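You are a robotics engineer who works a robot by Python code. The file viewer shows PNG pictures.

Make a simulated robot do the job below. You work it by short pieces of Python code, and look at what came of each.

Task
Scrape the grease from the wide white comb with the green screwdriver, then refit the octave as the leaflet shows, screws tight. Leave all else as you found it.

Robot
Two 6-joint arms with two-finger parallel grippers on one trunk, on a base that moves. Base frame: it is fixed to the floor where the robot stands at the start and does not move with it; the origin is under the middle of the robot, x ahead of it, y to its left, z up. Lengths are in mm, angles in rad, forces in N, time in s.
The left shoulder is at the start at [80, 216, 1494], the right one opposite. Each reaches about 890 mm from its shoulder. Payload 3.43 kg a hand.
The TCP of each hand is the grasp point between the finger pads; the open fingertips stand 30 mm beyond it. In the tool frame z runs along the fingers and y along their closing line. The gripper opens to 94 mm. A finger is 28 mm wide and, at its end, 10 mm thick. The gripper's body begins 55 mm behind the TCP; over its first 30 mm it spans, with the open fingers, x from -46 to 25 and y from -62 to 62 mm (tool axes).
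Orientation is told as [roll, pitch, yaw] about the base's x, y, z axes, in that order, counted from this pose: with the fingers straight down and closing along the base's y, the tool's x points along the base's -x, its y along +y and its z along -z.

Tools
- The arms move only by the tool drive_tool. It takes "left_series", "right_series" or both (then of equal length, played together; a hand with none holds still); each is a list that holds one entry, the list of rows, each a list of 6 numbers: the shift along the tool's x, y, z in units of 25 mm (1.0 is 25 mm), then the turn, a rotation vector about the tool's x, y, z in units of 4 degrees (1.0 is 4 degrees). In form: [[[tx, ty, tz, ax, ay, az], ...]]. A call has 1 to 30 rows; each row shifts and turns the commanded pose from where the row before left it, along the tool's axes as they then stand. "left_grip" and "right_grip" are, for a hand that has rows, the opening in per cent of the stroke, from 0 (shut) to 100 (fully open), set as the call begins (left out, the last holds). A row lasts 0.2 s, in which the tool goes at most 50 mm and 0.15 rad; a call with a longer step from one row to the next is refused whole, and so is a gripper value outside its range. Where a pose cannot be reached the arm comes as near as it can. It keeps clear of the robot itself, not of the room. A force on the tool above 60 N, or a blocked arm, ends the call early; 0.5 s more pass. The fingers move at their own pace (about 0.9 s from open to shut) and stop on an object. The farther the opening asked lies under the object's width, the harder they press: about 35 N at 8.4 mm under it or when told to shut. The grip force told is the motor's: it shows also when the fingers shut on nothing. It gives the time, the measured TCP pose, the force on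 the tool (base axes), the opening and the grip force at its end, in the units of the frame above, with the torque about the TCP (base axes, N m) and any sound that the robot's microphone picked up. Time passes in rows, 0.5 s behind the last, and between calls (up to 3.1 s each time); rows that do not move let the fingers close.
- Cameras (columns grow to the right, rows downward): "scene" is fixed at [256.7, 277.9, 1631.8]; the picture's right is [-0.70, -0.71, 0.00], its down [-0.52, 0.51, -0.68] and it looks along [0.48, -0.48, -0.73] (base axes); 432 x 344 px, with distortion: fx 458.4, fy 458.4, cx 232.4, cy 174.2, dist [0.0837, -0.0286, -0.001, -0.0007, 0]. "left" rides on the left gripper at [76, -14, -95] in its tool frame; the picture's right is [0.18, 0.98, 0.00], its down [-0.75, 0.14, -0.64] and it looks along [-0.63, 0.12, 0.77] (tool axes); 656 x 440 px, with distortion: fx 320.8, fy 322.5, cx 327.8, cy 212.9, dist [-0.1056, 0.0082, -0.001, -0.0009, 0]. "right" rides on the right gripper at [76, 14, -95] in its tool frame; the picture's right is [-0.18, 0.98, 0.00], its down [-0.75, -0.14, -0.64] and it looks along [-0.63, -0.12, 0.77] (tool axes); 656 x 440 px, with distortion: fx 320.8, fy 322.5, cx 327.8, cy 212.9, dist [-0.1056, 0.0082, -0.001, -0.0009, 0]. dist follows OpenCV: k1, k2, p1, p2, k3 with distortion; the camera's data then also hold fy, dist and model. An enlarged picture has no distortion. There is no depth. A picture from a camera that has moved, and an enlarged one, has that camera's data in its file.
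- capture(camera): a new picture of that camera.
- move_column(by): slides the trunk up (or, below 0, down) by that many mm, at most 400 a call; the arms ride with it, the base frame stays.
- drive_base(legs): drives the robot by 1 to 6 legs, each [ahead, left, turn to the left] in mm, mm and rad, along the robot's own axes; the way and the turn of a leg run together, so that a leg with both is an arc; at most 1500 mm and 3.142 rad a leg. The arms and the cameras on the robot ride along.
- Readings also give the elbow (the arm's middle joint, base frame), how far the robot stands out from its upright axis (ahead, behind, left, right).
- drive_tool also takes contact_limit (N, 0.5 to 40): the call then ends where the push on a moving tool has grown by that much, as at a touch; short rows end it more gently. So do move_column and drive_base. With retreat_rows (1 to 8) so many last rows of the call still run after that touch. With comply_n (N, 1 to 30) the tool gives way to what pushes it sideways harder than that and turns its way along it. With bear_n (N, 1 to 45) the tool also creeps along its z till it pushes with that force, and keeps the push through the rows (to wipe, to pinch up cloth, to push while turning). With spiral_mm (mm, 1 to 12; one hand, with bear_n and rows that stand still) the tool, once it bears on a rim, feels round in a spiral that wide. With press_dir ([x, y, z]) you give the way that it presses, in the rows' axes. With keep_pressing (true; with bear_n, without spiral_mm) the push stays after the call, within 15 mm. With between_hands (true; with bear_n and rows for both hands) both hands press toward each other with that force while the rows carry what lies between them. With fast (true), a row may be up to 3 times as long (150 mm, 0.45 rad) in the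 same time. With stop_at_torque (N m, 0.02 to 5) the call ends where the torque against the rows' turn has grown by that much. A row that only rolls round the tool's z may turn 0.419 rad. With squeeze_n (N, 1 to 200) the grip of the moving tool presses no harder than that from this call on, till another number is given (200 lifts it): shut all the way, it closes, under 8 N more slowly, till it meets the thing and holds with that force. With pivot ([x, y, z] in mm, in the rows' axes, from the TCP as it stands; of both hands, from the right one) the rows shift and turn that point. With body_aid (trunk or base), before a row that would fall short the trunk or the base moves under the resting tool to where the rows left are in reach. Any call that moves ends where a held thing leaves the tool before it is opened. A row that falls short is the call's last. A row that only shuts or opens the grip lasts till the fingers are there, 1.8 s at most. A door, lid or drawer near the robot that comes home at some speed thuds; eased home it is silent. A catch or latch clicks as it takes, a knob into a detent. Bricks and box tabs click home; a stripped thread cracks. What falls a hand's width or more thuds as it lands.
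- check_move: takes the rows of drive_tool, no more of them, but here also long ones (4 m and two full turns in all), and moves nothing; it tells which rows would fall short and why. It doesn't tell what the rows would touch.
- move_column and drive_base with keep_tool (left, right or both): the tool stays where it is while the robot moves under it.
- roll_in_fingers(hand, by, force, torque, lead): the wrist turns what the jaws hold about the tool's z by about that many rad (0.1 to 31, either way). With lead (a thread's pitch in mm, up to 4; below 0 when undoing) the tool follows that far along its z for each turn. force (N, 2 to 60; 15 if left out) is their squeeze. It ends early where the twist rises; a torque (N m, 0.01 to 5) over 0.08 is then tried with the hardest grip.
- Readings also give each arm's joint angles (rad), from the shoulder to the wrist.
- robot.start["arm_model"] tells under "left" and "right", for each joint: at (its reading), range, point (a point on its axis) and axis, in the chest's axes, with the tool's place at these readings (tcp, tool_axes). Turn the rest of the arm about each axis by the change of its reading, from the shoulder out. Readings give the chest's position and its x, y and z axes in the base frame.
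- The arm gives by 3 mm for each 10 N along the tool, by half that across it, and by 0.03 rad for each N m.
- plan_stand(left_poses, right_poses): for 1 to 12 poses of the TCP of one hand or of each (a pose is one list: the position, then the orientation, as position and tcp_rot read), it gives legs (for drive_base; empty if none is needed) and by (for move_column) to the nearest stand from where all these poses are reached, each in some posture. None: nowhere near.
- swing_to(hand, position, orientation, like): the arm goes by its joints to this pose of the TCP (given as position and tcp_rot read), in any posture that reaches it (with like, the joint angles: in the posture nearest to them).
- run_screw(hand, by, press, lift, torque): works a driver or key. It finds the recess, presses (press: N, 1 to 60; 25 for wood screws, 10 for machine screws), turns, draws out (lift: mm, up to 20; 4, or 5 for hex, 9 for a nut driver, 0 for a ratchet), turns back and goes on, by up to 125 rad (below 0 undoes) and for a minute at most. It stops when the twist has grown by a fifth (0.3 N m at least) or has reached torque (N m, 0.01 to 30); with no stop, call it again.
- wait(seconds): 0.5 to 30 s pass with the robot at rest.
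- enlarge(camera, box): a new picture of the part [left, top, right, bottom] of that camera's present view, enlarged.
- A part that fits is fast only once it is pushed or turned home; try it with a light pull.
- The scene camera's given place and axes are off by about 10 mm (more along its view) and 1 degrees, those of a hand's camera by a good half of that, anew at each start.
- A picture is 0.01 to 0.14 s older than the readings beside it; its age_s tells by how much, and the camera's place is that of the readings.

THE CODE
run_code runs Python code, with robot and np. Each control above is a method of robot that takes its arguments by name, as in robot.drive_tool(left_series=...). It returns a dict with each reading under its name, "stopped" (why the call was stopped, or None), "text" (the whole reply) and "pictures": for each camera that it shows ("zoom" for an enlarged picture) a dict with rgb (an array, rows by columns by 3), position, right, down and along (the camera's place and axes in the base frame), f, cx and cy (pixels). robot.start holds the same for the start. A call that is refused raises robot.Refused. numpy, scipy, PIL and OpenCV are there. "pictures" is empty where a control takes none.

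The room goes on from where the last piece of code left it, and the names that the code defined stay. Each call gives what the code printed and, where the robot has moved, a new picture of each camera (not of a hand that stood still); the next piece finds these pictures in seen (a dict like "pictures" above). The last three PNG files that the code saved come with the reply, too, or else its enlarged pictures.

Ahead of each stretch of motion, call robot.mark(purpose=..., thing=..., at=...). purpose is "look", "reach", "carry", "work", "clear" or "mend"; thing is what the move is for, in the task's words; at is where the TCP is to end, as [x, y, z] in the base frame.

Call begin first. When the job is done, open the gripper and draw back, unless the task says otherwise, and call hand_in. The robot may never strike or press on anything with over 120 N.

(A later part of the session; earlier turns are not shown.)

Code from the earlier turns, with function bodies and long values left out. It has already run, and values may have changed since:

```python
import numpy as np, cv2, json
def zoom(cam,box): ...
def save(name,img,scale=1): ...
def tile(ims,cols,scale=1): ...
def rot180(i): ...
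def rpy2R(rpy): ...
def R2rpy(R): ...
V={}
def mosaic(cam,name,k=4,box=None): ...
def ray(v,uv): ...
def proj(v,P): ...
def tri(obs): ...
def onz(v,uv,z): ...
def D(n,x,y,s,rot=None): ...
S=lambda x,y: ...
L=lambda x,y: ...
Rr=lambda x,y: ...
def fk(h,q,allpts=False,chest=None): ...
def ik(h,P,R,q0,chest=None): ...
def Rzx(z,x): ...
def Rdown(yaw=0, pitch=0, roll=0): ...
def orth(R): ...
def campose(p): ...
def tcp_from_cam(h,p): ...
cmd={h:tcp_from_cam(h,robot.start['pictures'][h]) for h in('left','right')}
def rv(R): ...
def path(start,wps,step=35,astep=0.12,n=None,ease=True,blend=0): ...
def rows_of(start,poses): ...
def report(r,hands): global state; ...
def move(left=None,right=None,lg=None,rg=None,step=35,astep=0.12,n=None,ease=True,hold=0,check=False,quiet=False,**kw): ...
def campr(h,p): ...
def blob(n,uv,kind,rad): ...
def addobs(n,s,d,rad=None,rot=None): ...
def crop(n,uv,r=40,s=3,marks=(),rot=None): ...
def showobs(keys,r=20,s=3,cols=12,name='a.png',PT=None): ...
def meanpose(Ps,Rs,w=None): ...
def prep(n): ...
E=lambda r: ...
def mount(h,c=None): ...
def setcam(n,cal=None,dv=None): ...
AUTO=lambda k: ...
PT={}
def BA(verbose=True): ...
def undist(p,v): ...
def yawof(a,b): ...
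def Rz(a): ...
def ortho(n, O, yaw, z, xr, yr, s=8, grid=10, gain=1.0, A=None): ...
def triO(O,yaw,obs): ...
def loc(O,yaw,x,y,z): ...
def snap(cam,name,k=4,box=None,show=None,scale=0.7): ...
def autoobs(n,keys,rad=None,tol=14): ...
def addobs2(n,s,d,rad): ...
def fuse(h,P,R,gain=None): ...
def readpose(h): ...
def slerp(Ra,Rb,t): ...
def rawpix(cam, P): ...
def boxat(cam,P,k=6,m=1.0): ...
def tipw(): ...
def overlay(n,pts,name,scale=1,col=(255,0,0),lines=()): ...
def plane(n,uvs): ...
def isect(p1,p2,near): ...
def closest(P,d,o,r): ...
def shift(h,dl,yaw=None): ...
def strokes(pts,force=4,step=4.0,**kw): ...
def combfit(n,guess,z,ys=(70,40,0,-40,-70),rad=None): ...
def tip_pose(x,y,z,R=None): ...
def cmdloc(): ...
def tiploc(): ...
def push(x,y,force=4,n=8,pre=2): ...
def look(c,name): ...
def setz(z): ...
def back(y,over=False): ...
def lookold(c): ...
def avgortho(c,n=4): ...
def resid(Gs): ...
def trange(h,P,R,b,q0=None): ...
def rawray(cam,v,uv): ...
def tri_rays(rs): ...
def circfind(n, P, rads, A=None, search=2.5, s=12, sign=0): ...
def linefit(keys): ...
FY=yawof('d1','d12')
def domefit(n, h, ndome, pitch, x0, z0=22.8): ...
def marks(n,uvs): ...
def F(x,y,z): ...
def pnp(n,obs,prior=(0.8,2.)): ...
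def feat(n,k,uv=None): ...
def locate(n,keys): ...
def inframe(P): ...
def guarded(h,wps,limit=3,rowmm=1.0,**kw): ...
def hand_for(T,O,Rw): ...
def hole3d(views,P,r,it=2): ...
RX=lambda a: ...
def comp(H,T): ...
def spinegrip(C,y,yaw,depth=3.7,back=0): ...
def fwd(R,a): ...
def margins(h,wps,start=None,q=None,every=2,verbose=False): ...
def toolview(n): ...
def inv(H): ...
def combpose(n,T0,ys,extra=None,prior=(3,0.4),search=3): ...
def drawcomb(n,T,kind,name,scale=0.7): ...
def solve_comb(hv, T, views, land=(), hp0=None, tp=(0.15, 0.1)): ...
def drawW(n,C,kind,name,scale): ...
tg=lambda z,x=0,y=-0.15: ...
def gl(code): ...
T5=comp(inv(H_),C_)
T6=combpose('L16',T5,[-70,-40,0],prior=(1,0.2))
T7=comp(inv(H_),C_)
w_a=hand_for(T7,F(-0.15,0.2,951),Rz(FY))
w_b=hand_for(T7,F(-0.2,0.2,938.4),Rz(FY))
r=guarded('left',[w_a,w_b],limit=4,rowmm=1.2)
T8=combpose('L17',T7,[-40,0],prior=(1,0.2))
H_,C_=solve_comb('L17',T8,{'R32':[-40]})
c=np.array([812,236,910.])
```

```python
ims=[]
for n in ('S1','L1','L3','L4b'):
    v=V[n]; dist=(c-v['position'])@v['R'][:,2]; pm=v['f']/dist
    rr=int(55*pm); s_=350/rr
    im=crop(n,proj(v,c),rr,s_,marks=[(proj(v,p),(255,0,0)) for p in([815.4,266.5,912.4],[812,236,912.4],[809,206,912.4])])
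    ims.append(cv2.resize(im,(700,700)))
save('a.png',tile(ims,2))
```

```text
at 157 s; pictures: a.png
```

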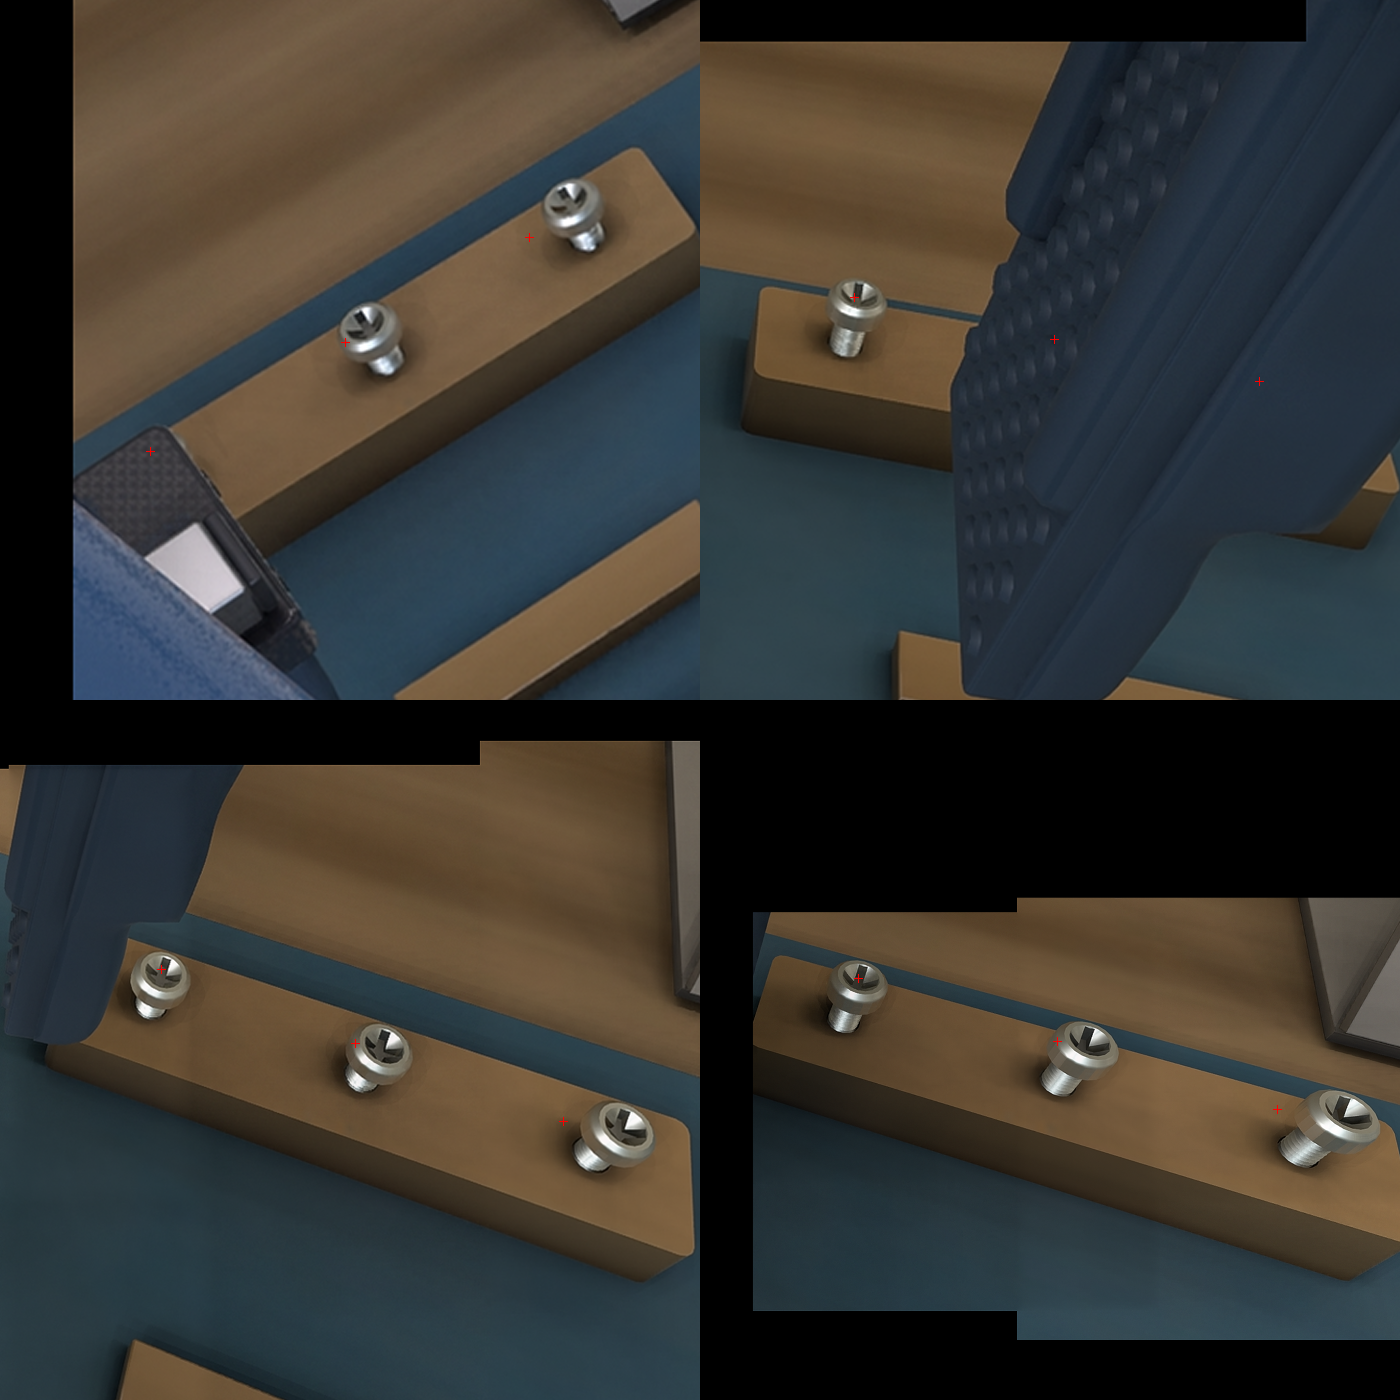

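```python
def cp2uv(n,c,x,y,half=55,size=700):
    v=V[n]; dist=(c-v['position'])@v['R'][:,2]; pm=v['f']/dist; rr=int(half*pm); s_=size/2/rr; sg=1 if v['cam']=='scene' else -1
    return (n,proj(v,c)+sg*(np.array([x,y])-size/2)/s_)
O1=[('L1',158,296),('L3',162,269),('L4b',161,275)]; O2=[('S1',366,322),('L3',383,343),('L4b',388,339)]; O3=[('S1',568,196),('L3',622,421),('L4b',648,410)]
SC=[]
for O_ in (O1,O2,O3):
    P_,e=tri([cp2uv(n,c,x,y) for n,x,y in O_]); print(P_,e); SC.append(P_)
for O_ in ([('L1',146,347),('L3',149,308),('L4b',142,324)],[('S1',387,362),('L3',362,378),('L4b',357,384)],[('S1',589,240),('L3',592,459),('L4b',599,454)]):
    print('base',tri([cp2uv(n,c,x,y) for n,x,y in O_]))
def ring(P,r,A=np.eye(3),N=32):
    t=np.linspace(0,2*np.pi,N+1); return P+np.c_[r*np.cos(t),r*np.sin(t),0*t]@A.T
def cropl(n,P,half,size,polys):
    v=V[n]; dist=(P-v['position'])@v['R'][:,2]; pm=v['f']/dist; rr=half*pm; s_=size/2/rr; sg=1 if v['cam']=='scene' else -1; uc=proj(v,P)
    im=cv2.resize(crop(n,uc,rr,s_),(size,size)).copy()
    for pl in polys:
        q=(proj(v,np.array(pl))-uc)*s_*sg+size/2; cv2.polylines(im,[np.round(q*16).astype(np.int32)],False,(255,0,0),1,cv2.LINE_AA,4)
    return im
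ims=[cropl(n,SC[i]-[0,0,4],12,450,[ring(SC[i],3.5),ring(SC[i]-[0,0,3.5],4.75),ring(SC[i]-[0,0,10],2.5)]) for i in(1,2) for n in('S1','L3','L4b')]
save('a.png',tile(ims,3))
```

```text
[814.85 266.29 913.39] [0.27, 0.18, 0.24]
[812.59 232.08 913.49] [0.35, 0.2, 0.21]
[810.37 198.14 914.2 ] [0.24, 0.56, 0.42]
base (array([812.6 , 266.37, 903.84]), [0.21, 0.13, 0.27])
base (array([811.26, 232.3 , 903.4 ]), [0.27, 0.27, 0.05])
base (array([808.49, 198.55, 904.17]), [0.37, 0.25, 0.14])
at 157 s; pictures: a.png
```

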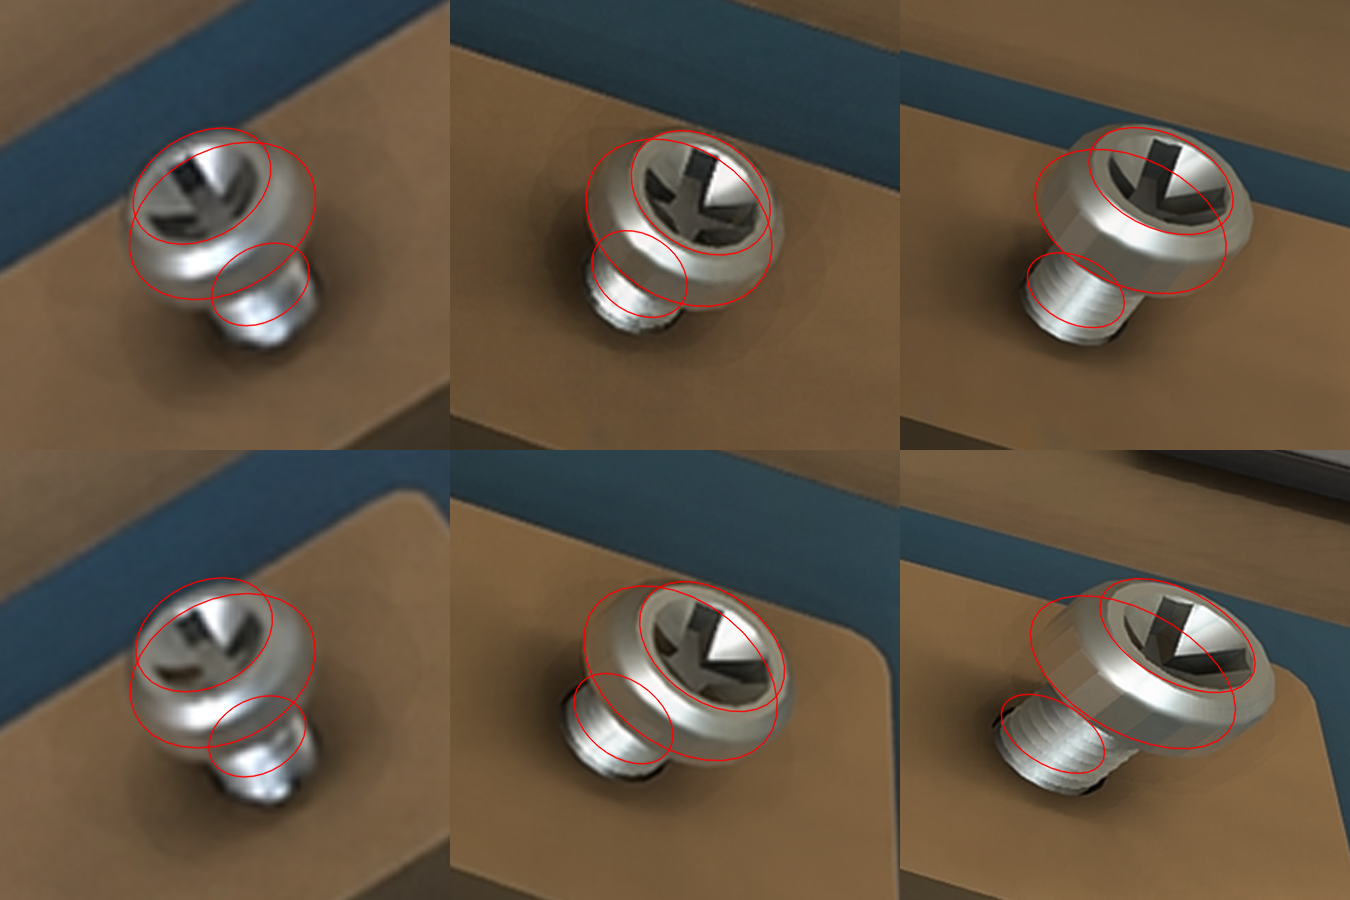

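```python
SC=[np.array([814.85,266.3,913.5]),np.array([812.6,232.15,913.5]),np.array([810.35,198.1,913.5])]
RS=Rdown(-3.5,20,0)
HT=np.array([2.,0,26.0])   # head centre in the tool
def screwgrip(top,up=0,R=None):
    R=RS if R is None else R
    return (np.array(top)+[0,0,up-2.3]-R@HT,R)
fuse('left',H_[0],H_[1],1.0)
Pl,Rl=cmd['left']
wl=[(Pl+[0,0,30],Rl),(Pl+[10,15,60],slerp(Rl,RS,0.12)),(np.array([760,150,1010.]),slerp(Rl,RS,0.75)),screwgrip(SC[2],30)]
margins('left',wl,verbose=True)
for i in range(3): margins('left',[screwgrip(SC[i],0)],start=screwgrip(SC[i],30),q=[0,0.5,0,0.8,0,-1,0])
for y in(-40,0,40): margins('left',[screwgrip(F(0,y,950),0)],start=screwgrip(F(0,y,950),30),q=[0,0.5,0,0.8,0,-1,0])
move(left=wl+[screwgrip(SC[2],0),screwgrip(SC[0],0)],check=True)
```

```text
[666.76  31.41 976.65] [-0.39  0.39  0.    1.32  0.   -1.72  1.9 ] 0.0
[ 673.67   41.77 1015.91] [-0.37  0.39  0.    1.43 -0.03 -1.83  1.75] 0.0
[ 690.36   63.33 1022.71] [-0.34  0.4   0.    1.45 -0.07 -1.8   1.48] 0.0
[ 708.86   86.35 1019.33] [-0.3   0.4   0.    1.43 -0.1  -1.74  1.22] 0.0
[ 727.36  109.37 1015.96] [-0.25  0.4   0.    1.42 -0.11 -1.66  0.96] 0.0
[ 745.86  132.4  1012.58] [-0.19  0.4   0.    1.4  -0.1  -1.58  0.69] 0.0
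[ 765.72  156.4  1004.24] [-0.13  0.41  0.    1.34 -0.07 -1.48  0.42] 0.0
[790.   183.58 979.77] [-0.06  0.45  0.    1.2  -0.02 -1.32  0.13] 0.0
[803.35 198.53 966.32] [-0.03  0.48  0.    1.1   0.01 -1.24 -0.04] 0.0
left err 0.0 min [-0.39  0.39  0.    1.1  -0.11 -1.83 -0.04] max [-0.03  0.48  0.    1.45  0.01 -1.24  1.9 ]
left err 0.0 min [ 0.1   0.53  0.    0.93  0.06 -1.11 -0.18] max [ 0.1   0.53  0.    0.93  0.06 -1.11 -0.18]
left err 0.0 min [ 0.04  0.51  0.    0.96  0.04 -1.12 -0.11] max [ 0.04  0.51  0.    0.96  0.04 -1.12 -0.11]
left err 0.0 min [-0.03  0.5   0.    0.98  0.01 -1.13 -0.04] max [-0.03  0.5   0.    0.98  0.01 -1.13 -0.04]
left err 0.0 min [-0.53  0.21  0.    1.53 -0.16 -1.43  0.47] max [-0.53  0.21  0.    1.53 -0.16 -1.43  0.47]
left err 0.0 min [-0.44  0.16  0.    1.59 -0.13 -1.43  0.38] max [-0.44  0.16  0.    1.59 -0.13 -1.43  0.38]
left err 0.0 min [-0.35  0.13  0.    1.64 -0.1  -1.43  0.29] max [-0.35  0.13  0.    1.64 -0.1  -1.43  0.29]
20 rows: every row is in reach
at 157 s; pictures: scene
```

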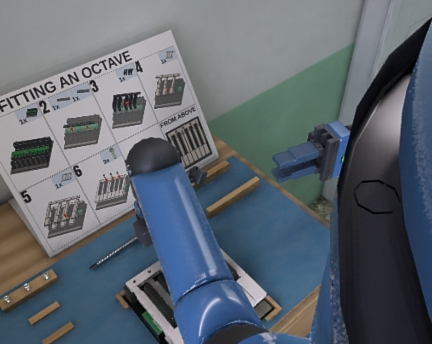

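```python
robot.mark(purpose="clear",thing="wide white comb",at=[float(v) for v in Pl+[0,0,30]])
r=move(left=[(Pl+[0,0,0.6],Rl)],n=2,lg=22.5,hold=1,quiet=True)
print(r['left_finger_gap'],r['left_wrist_force'])
r=move(left=[wl[0]],step=15,quiet=True,contact_limit=6) if False else None
robot.mark(purpose="reach",thing="first screw",at=[float(v) for v in screwgrip(SC[2],0)[0]])
r=move(left=wl,step=30,astep=0.13)
snap('left','L18',k=6,box=[220,60,440,260],show='a.png',scale=0.8)
snap('right','R33',k=5,box=[0,0,400,230],show='b.png',scale=0.7)
```

```text
21.1 [0.1, 0.1, 1.1]
  > left joints allow a turn about the tool's z of: [2.967, -2.967]
left t=162.2 pos [803.8 199.6 965.8] d_cmd [ 0.45  1.07 -0.52] drot [-0.06 -0.05 -0.01] F [0.2, -0.4, -0.1] M [0.0, 0.0, -0.02] gap 21.0 grip 0.2 q [-0.023, 0.48, 0.0, 1.11, 0.016, -1.241, -0.044] chest z 1494.8
left cam-cmd [ 0.2   2.02 -1.02] [-0.09 -0.05 -0.1 ] | read-cmd [ 0.45  1.07 -0.52] [-0.06 -0.05 -0.01] | fk-cmd [1.47 0.28 1.  ] [-0.05 -0.03 -0.2 ]
right cam-cmd [-0.71  0.11 -0.22] [ 0.06  0.22 -0.14] | read-cmd [ 0.  -0.3  1.2] [ 0.13  0.25 -0.09] | fk-cmd [ 0.29 -0.13  2.02] [ 0.06  0.17 -0.12]
at 162 s; pictures: scene, left, a.png, b.png
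```

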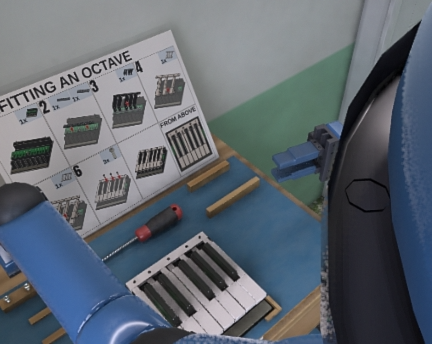

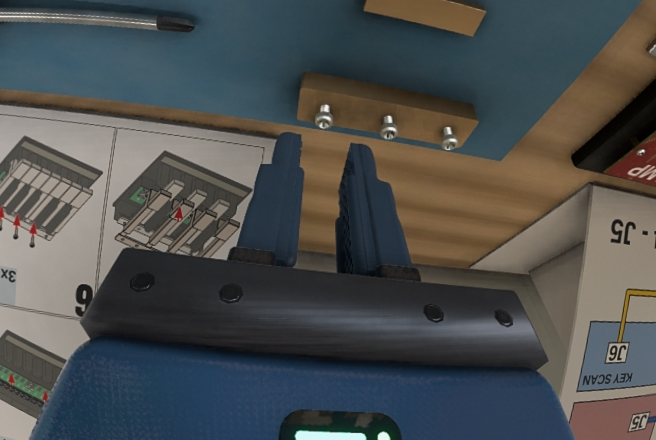

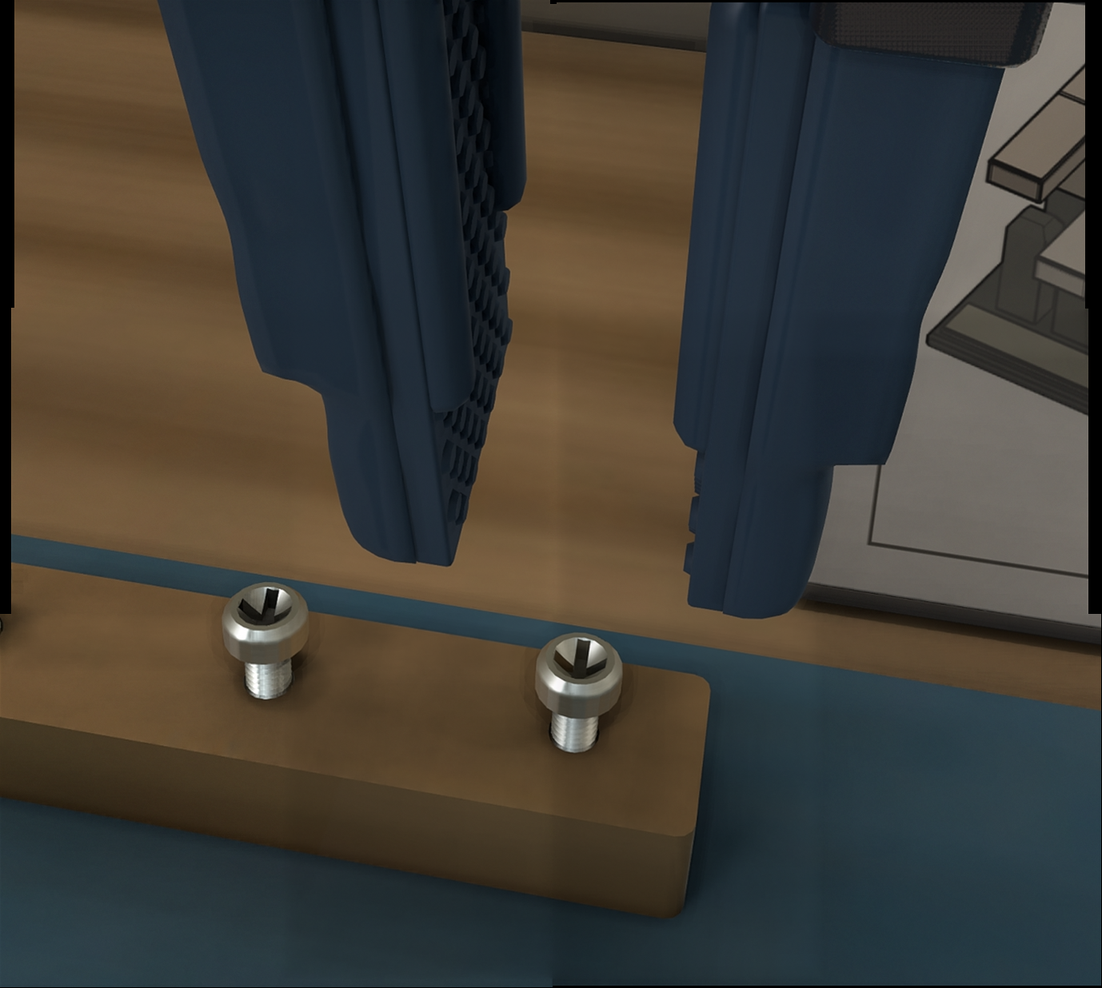

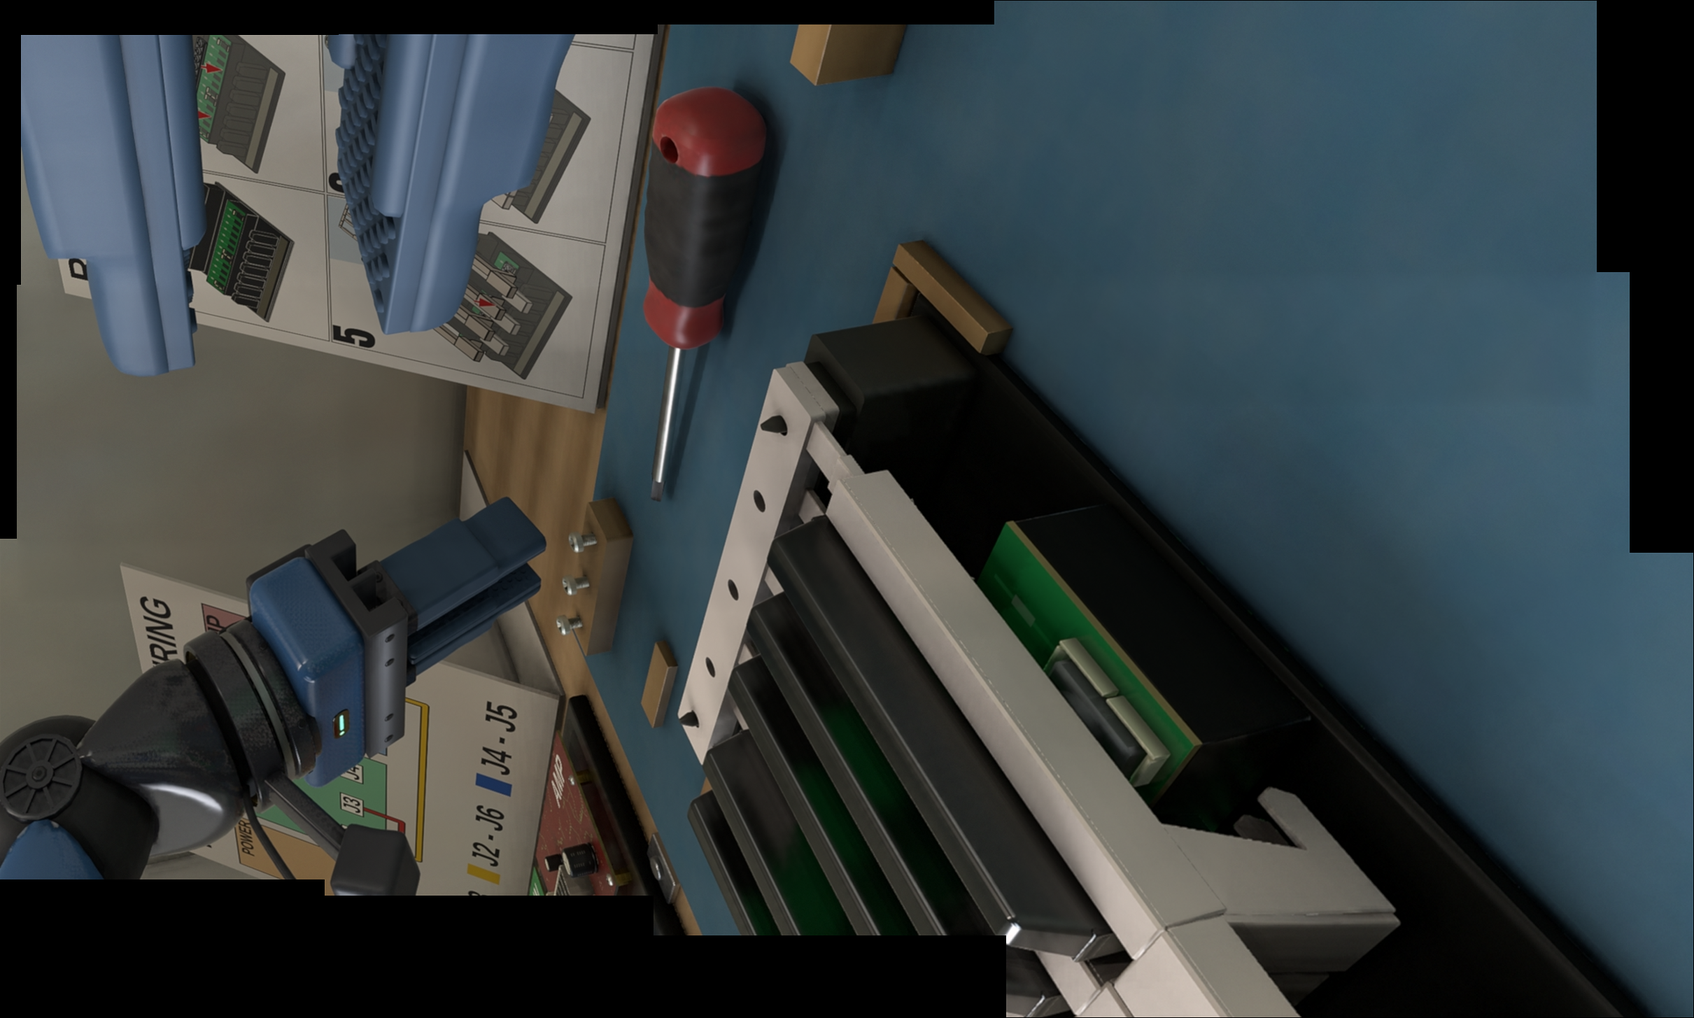

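```python
v=V['L18']; print(v['hand'][0]-cmd['left'][0])
ims=[cropl('L18',SC[i]-[0,0,4],12,450,[ring(SC[i],3.5),ring(SC[i]-[0,0,3.7],4.75),ring(SC[i]-[0,0,11],2.5)]) for i in(1,2)]
V['R33']['hand']=V['R30']['hand']; setcam('R33')
snap('scene','S21',k=6,box=[120,215,230,300])
print('R33',{k:(feat('R33',k)-proj(V['R33'],PT[k])).round(1) for k in('d12',)})
for y in(-40,0,40):
    print(y,inframe(circfind('R33',F(0,y,938.8),[2.8],sign=1)[1]),inframe(circfind('S21',F(0,y,938.8),[2.8],sign=1)[1]), inframe(hole3d(['R33','S21'],F(0,y,938.8),2.8)[0]))
ims.append(cropl('S21',F(0,0,938.8),60,450,[ring(F(0,y,938.8),2.8) for y in(-40,0,40)]))
save('a.png',tile(ims,3))
print(onz(*D('L18',581,657,0.8),913.5) if True else '')
```

```text
[ 0.32  1.54 -0.77]
R33 {'d12': array([ 1.5, -0.2])}
-40 [  0.01 -39.33 938.8 ] [ -0.39 -39.55 938.8 ] [ -0.27 -39.57 938.87]
0 [ -0.04   0.65 938.8 ] [ -0.28   0.46 938.8 ] [ -0.22   0.46 938.86]
40 [ -0.07  40.61 938.8 ] [ -0.15  40.47 938.8 ] [ -0.16  40.47 938.86]
[811.04 198.65 913.5 ]
at 162 s; pictures: a.png
```

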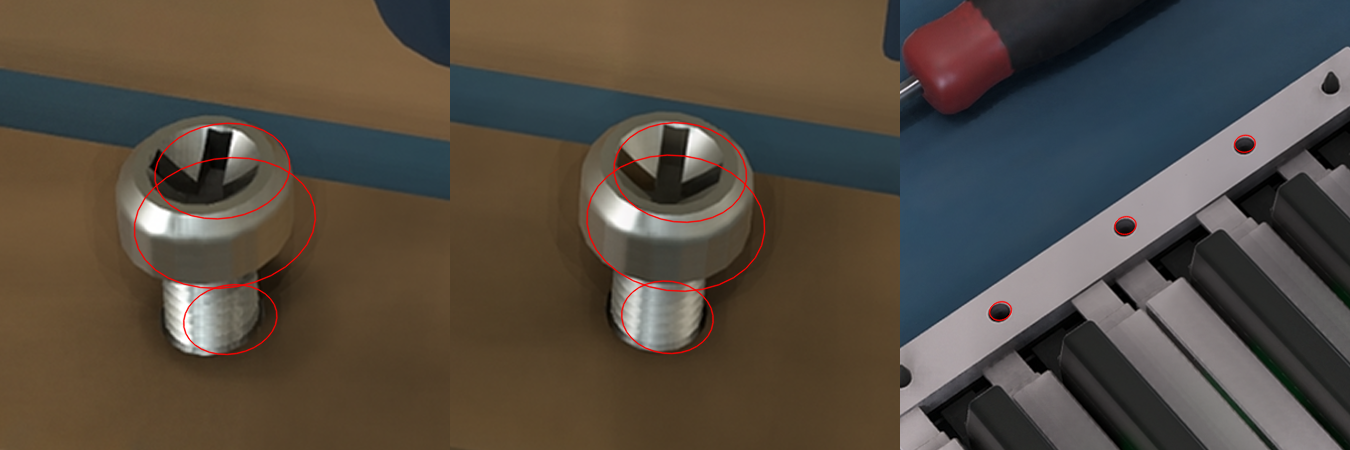

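```python
fuse('left',*V['L18']['hand'],1.0)
s3=onz(*D('L18',581,657,0.8),913.5); s2=onz(*D('L18',266,605,0.8),913.5); print(s2,s3)
g=screwgrip(s3,0)
robot.mark(purpose="reach",thing="first screw",at=[float(v) for v in g[0]])
r=guarded('left',[screwgrip(s3,15),g],limit=4,rowmm=4.0)
print(r['stopped'])
snap('left','L19',k=6,box=[270,100,390,220],show='a.png',scale=1.0)
nt=toolview('L19')
```

```text
[813.01 233.11 913.5 ] [811.04 198.65 913.5 ]
  > left joints allow a turn about the tool's z of: [2.967, -2.967]
left t=164.0 pos [803.8 197.8 937.6] d_cmd [-0.24 -1.28  1.28] drot [ 0.05 -0.06 -0.03] F [0.1, 0.7, 3.6] M [0.07, -0.01, 0.02] gap 21.3 grip 0.5 q [-0.024, 0.494, 0.0, 0.998, 0.014, -1.143, -0.04] chest z 1494.9
None
left cam-cmd [-0.05 -0.72  1.9 ] [ 0.02 -0.11  0.  ] | read-cmd [-0.24 -1.28  1.28] [ 0.05 -0.06 -0.03] | fk-cmd [ 0.28 -0.26  2.94] [-0.02 -0.03  0.04]
at 164 s; pictures: scene, left, a.png
```

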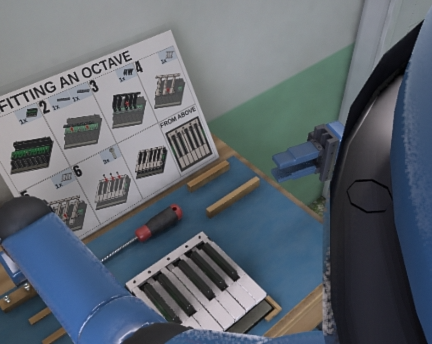

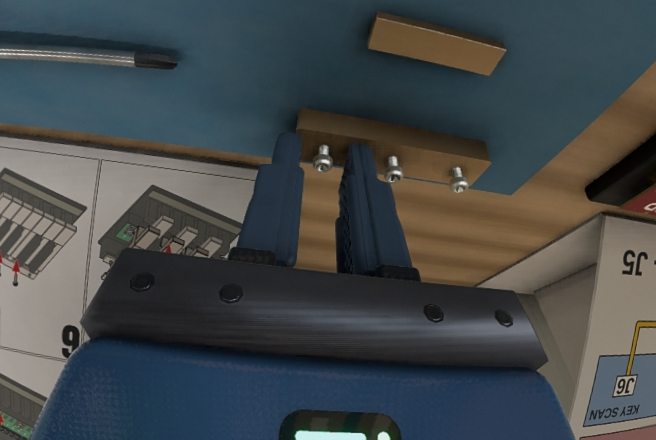

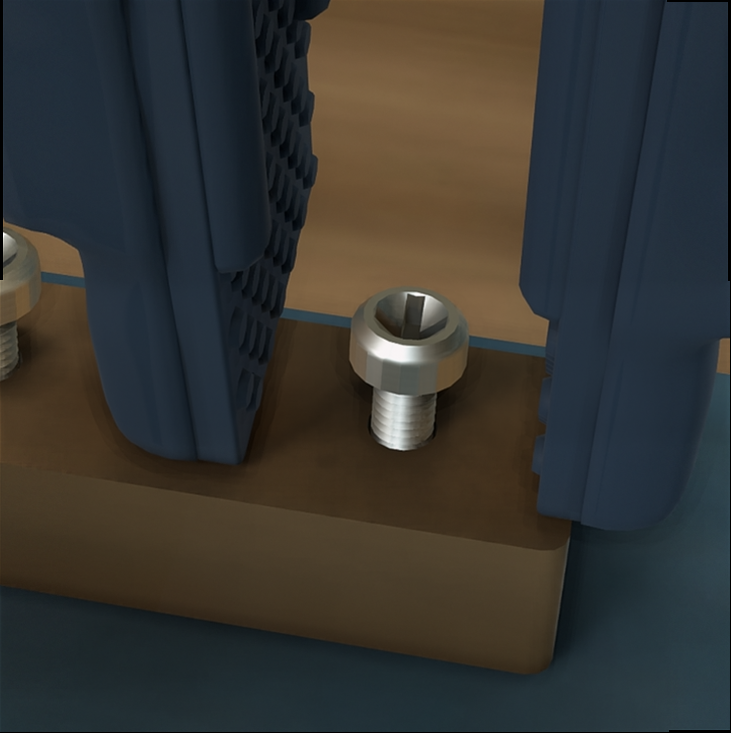

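```python
def tray(n,x,y,s):
    nt=toolview(n); _,uv=D(n,x,y,s); d=ray(V[nt],uv); return V[nt]['position'],np.array(d).ravel()[-3:]
o,d=tray('L19',412,313,1.0); print(o,d,V['L19']['f'])
for t in(135,138,141,144,147): print(t,o+d*t, 9.5*V['L19']['f']/(t*d@V['L19t']['R'][:,2]))
print(comp(inv(V['L19']['hand']),(s3,np.eye(3)))[0])
print(onz(*D('L19',412,313,1.0),913.5))
```

```text
[  79.49  -12.35 -102.1 ] [-0.52  0.08  0.85] 1924.8000000000002
135 [ 9.   -1.08 12.49] 136.79017096116513
138 [ 7.44 -0.83 15.03] 133.81647159244415
141 [ 5.87 -0.58 17.58] 130.96931262239212
144 [ 4.3  -0.33 20.12] 128.24078527609228
147 [ 2.74 -0.08 22.67] 125.62362639290674
[ 1.72  0.99 25.36]
[811.87 197.82 913.5 ]
at 164 s; pictures: none, as the robot has not moved
```

```python
Pg=cmd['left'][0]+[0,0,2.3]
r=move(left=[(Pg,RS)],n=1,lg=0,hold=5,squeeze_n=200)
snap('left','L20',k=6,box=[270,100,390,220],show='a.png',scale=1.0)
```

```text
> left joints allow a turn about the tool's z of: [2.967, -2.967]
left t=165.3 pos [802.9 198.9 938.1] d_cmd [-1.14 -0.18 -0.52] drot [ 0.05 -0.11  0.14] F [-0.5, -1.0, 1.3] M [-0.02, -0.03, -0.01] gap 8.1 grip 34.5 q [-0.024, 0.49, 0.0, 1.004, 0.016, -1.143, -0.042] chest z 1494.8
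left cam-cmd [-0.8  -0.34 -1.01] [-0.05 -0.16  0.04] | read-cmd [-1.14 -0.18 -0.52] [ 0.05 -0.11  0.14] | fk-cmd [-0.53 -0.81  0.5 ] [-0.09 -0.15 -0.06]
at 165 s; pictures: scene, left, a.png
```

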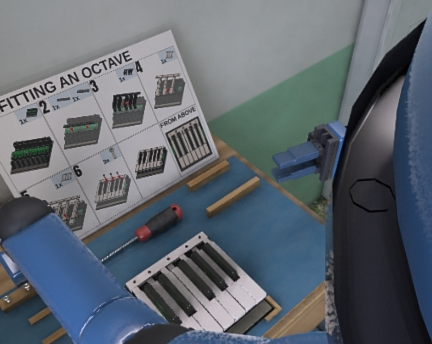

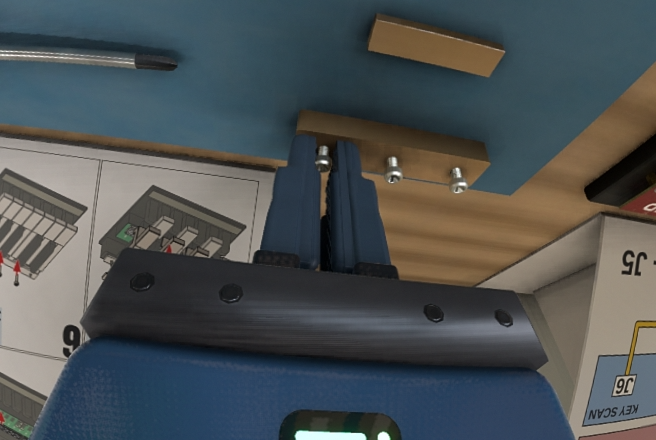

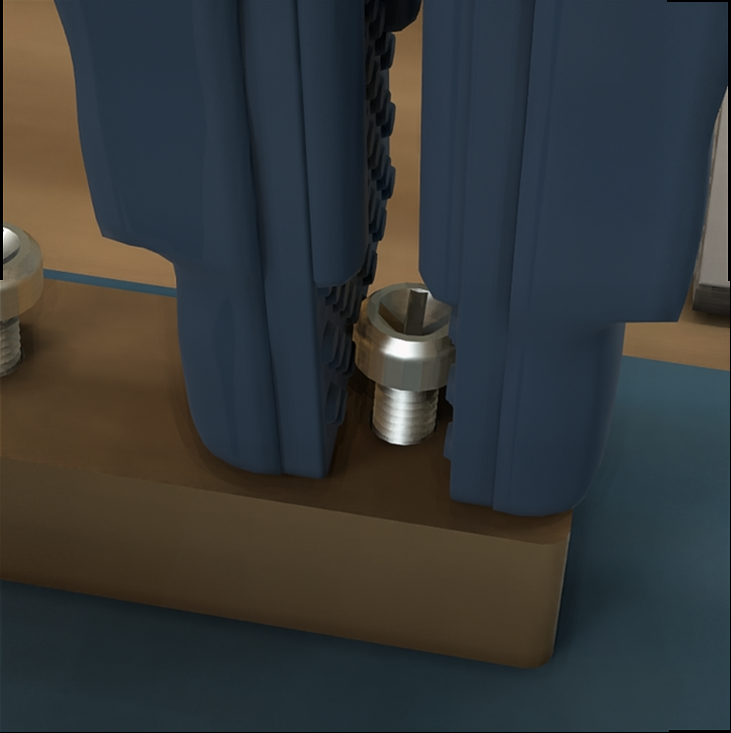

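```python
ST=np.array([2.2,0,24.0])  # head top in tool
def screwat(top,R=None):
    R=RS if R is None else R
    return (np.array(top)-R@ST,R)
HOLE={y:F(-0.2,y+0.3,938.85) for y in(-40,0,40)}
hv=screwat(HOLE[-40]+[0,0,30])
Pg=cmd['left'][0]
robot.mark(purpose="carry",thing="first screw",at=[float(v) for v in screwat(HOLE[-40]+[0,0,14])[0]])
r=move(left=[(Pg+[0,0,18],RS)],step=8,contact_limit=None) if False else None
wl=[(Pg+[0,0,22],RS),(Pg+[-15,-20,58],RS),(hv[0]+[25,30,12],RS),hv]
pp=path(cmd['left'],wl,step=25); print(np.array([p for p,_ in pp]))
```

```text
[[ 804.04  199.08  947.05]
 [ 802.5   197.02  964.32]
 [ 794.25  186.02  984.11]
 [ 784.02  171.77  996.97]
 [ 770.37  151.93  997.94]
 [ 756.72  132.1   998.91]
 [ 743.07  112.26  999.88]
 [ 729.42   92.42 1000.85]
 [ 715.77   72.58 1001.82]
 [ 702.12   52.75 1002.79]
 [ 688.47   32.91 1003.76]
 [ 674.17   14.34  999.94]
 [ 663.11    1.07  994.63]
 [ 657.95   -5.12  992.16]]
at 165 s; pictures: none, as the robot has not moved
```

```python
wl=[(Pg+[0,0,32],RS),(Pg+[-15,-20,58],RS),(hv[0]+[25,30,12],RS),hv]
r=move(left=wl,step=22)
snap('left','L21',k=6,box=[260,60,400,200],show='a.png',scale=1.0)
snap('right','R34',k=6,box=[130,60,270,180],show='b.png',scale=1.0)
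```

```text
> left joints allow a turn about the tool's z of: [3.316, -2.443]
left t=168.9 pos [657.1  -6.6 990.9] d_cmd [-0.85 -1.48 -1.26] drot [ 0.15 -0.12  0.18] F [-0.1, 0.1, 0.2] M [0.02, 0.0, 0.0] gap 8.1 grip 35.4 q [-0.531, 0.211, 0.0, 1.592, -0.157, -1.489, 0.457] chest z 1494.8
left cam-cmd [-1.8  -1.42 -1.59] [ 0.14 -0.06  0.04] | read-cmd [-0.85 -1.48 -1.26] [ 0.15 -0.12  0.18] | fk-cmd [-0.89 -1.34  0.91] [ 0.03 -0.11 -0.05]
right cam-cmd [-0.81 -0.08 -0.2 ] [ 0.07  0.21 -0.14] | read-cmd [-0.1 -0.4  1.3] [ 0.09  0.14 -0.09] | fk-cmd [ 0.09 -0.23  2.02] [ 0.06  0.17 -0.12]
at 169 s; pictures: scene, left, a.png, b.png
```

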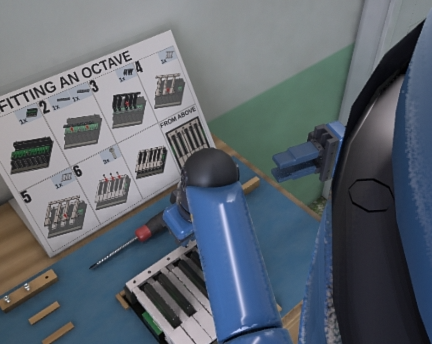

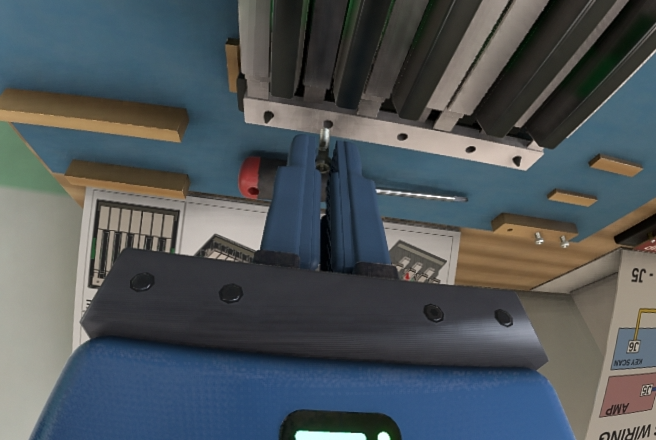

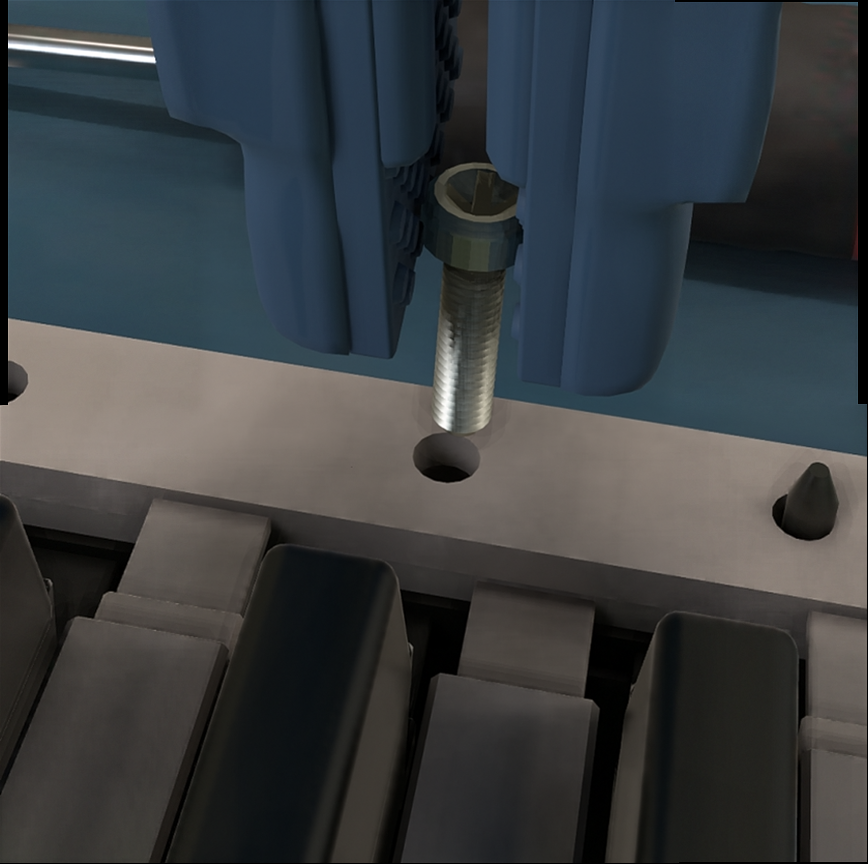

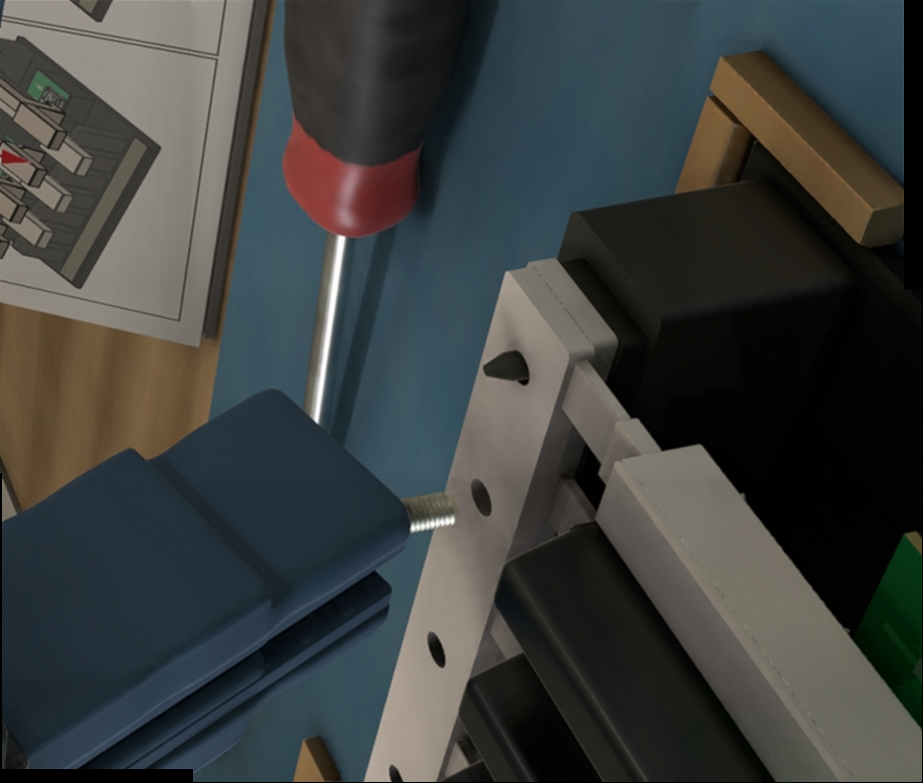

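```python
def reg_on(n,P,r=2.8,uv=None):
    # shift the camera (translation across the ray) so that the hole at P projects where it is seen
    v=V[n]
    if uv is None: uv=circfind(n,P,[r],search=3,sign=1)[0]
    o,d=ray(v,uv); q=o+d*((P-o)@d); dl=P-q
    v['hand']=(v['hand'][0]+dl,v['hand'][1]); setcam(n); return dl
V['R34']['hand']=V['R30']['hand']; setcam('R34')
Hh=HOLE[-40]
print(reg_on('R34',Hh),reg_on('L21',Hh))
tip,e=tri([D('L21',463,414,1.0),D('R34',447,509,1.0)]); print(tip-Hh,e)
print('tip in tool',comp(inv(V['L21']['hand']),(tip,np.eye(3)))[0], 'top',V['L21']['hand'][0]+V['L21']['hand'][1]@ST-Hh)
def screwpoly(tip,ax=np.array([0,0,1.]),L=20):
    return [ring(tip,2.5),ring(tip+ax*8,2.5),ring(tip+ax*L,4.5),ring(tip+ax*(L+3.7),3.5),[tip,tip+ax*(L+3.7)]]
ims=[cropl(n,tip+[0,0,8],18,700,screwpoly(tip)+[ring(Hh,2.8)]) for n in('L21','R34')]
save('a.png',tile(ims,2))
```

```text
[-0.04 -0.02 -0.08] [0.21 0.19 0.22]
[-1.81 -1.24  6.86] [0.01, 0.01]
tip in tool [10.42 -0.15 44.36] top [-1.07 -1.19 28.8 ]
at 169 s; pictures: a.png
```

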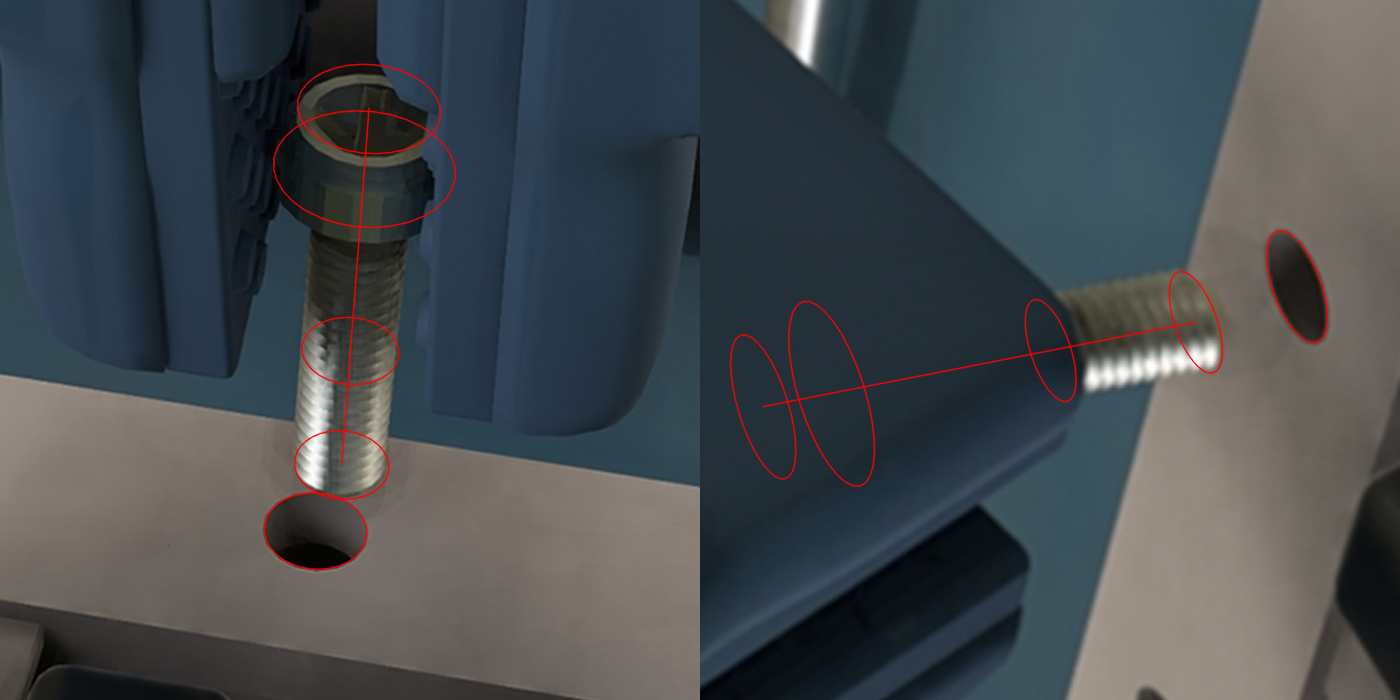

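```python
TIPT=comp(inv(V['L21']['hand']),(tip,np.eye(3)))[0]
dl=Hh+[0,0,2.0]-tip
r=move(left=[(cmd['left'][0]+dl,RS)],n=3)
def tipmeas(nl,nr,Hh,guess,hole_l=None,show=True):
    # fit the shank's silhouette in both views
    pass
snap('left','L22',k=6,box=[290,90,370,170],show='a.png',scale=1.6)
snap('right','R35',k=6,box=[165,85,235,155],show='b.png',scale=1.6)
```

```text
> left joints allow a turn about the tool's z of: [3.316, -2.443]
left t=170.0 pos [658.6  -4.2 987.3] d_cmd [-1.15 -0.31  0.  ] drot [ 0.05 -0.11  0.14] F [0.0, -0.1, -0.1] M [0.01, 0.03, -0.02] gap 8.1 grip 34.9 q [-0.525, 0.211, 0.0, 1.576, -0.155, -1.473, 0.454] chest z 1494.8
left cam-cmd [-1.84 -0.01 -0.35] [-0.03 -0.12  0.06] | read-cmd [-1.15 -0.31  0.  ] [ 0.05 -0.11  0.14] | fk-cmd [-1.07 -0.52  0.62] [ 0.02 -0.06 -0.03]
right cam-cmd [-0.81  0.01 -0.2 ] [ 0.06  0.21 -0.14] | read-cmd [-0.1 -0.3  1.3] [ 0.09  0.14 -0.09] | fk-cmd [ 0.09 -0.13  2.02] [ 0.06  0.17 -0.12]
at 170 s; pictures: scene, left, a.png, b.png
```

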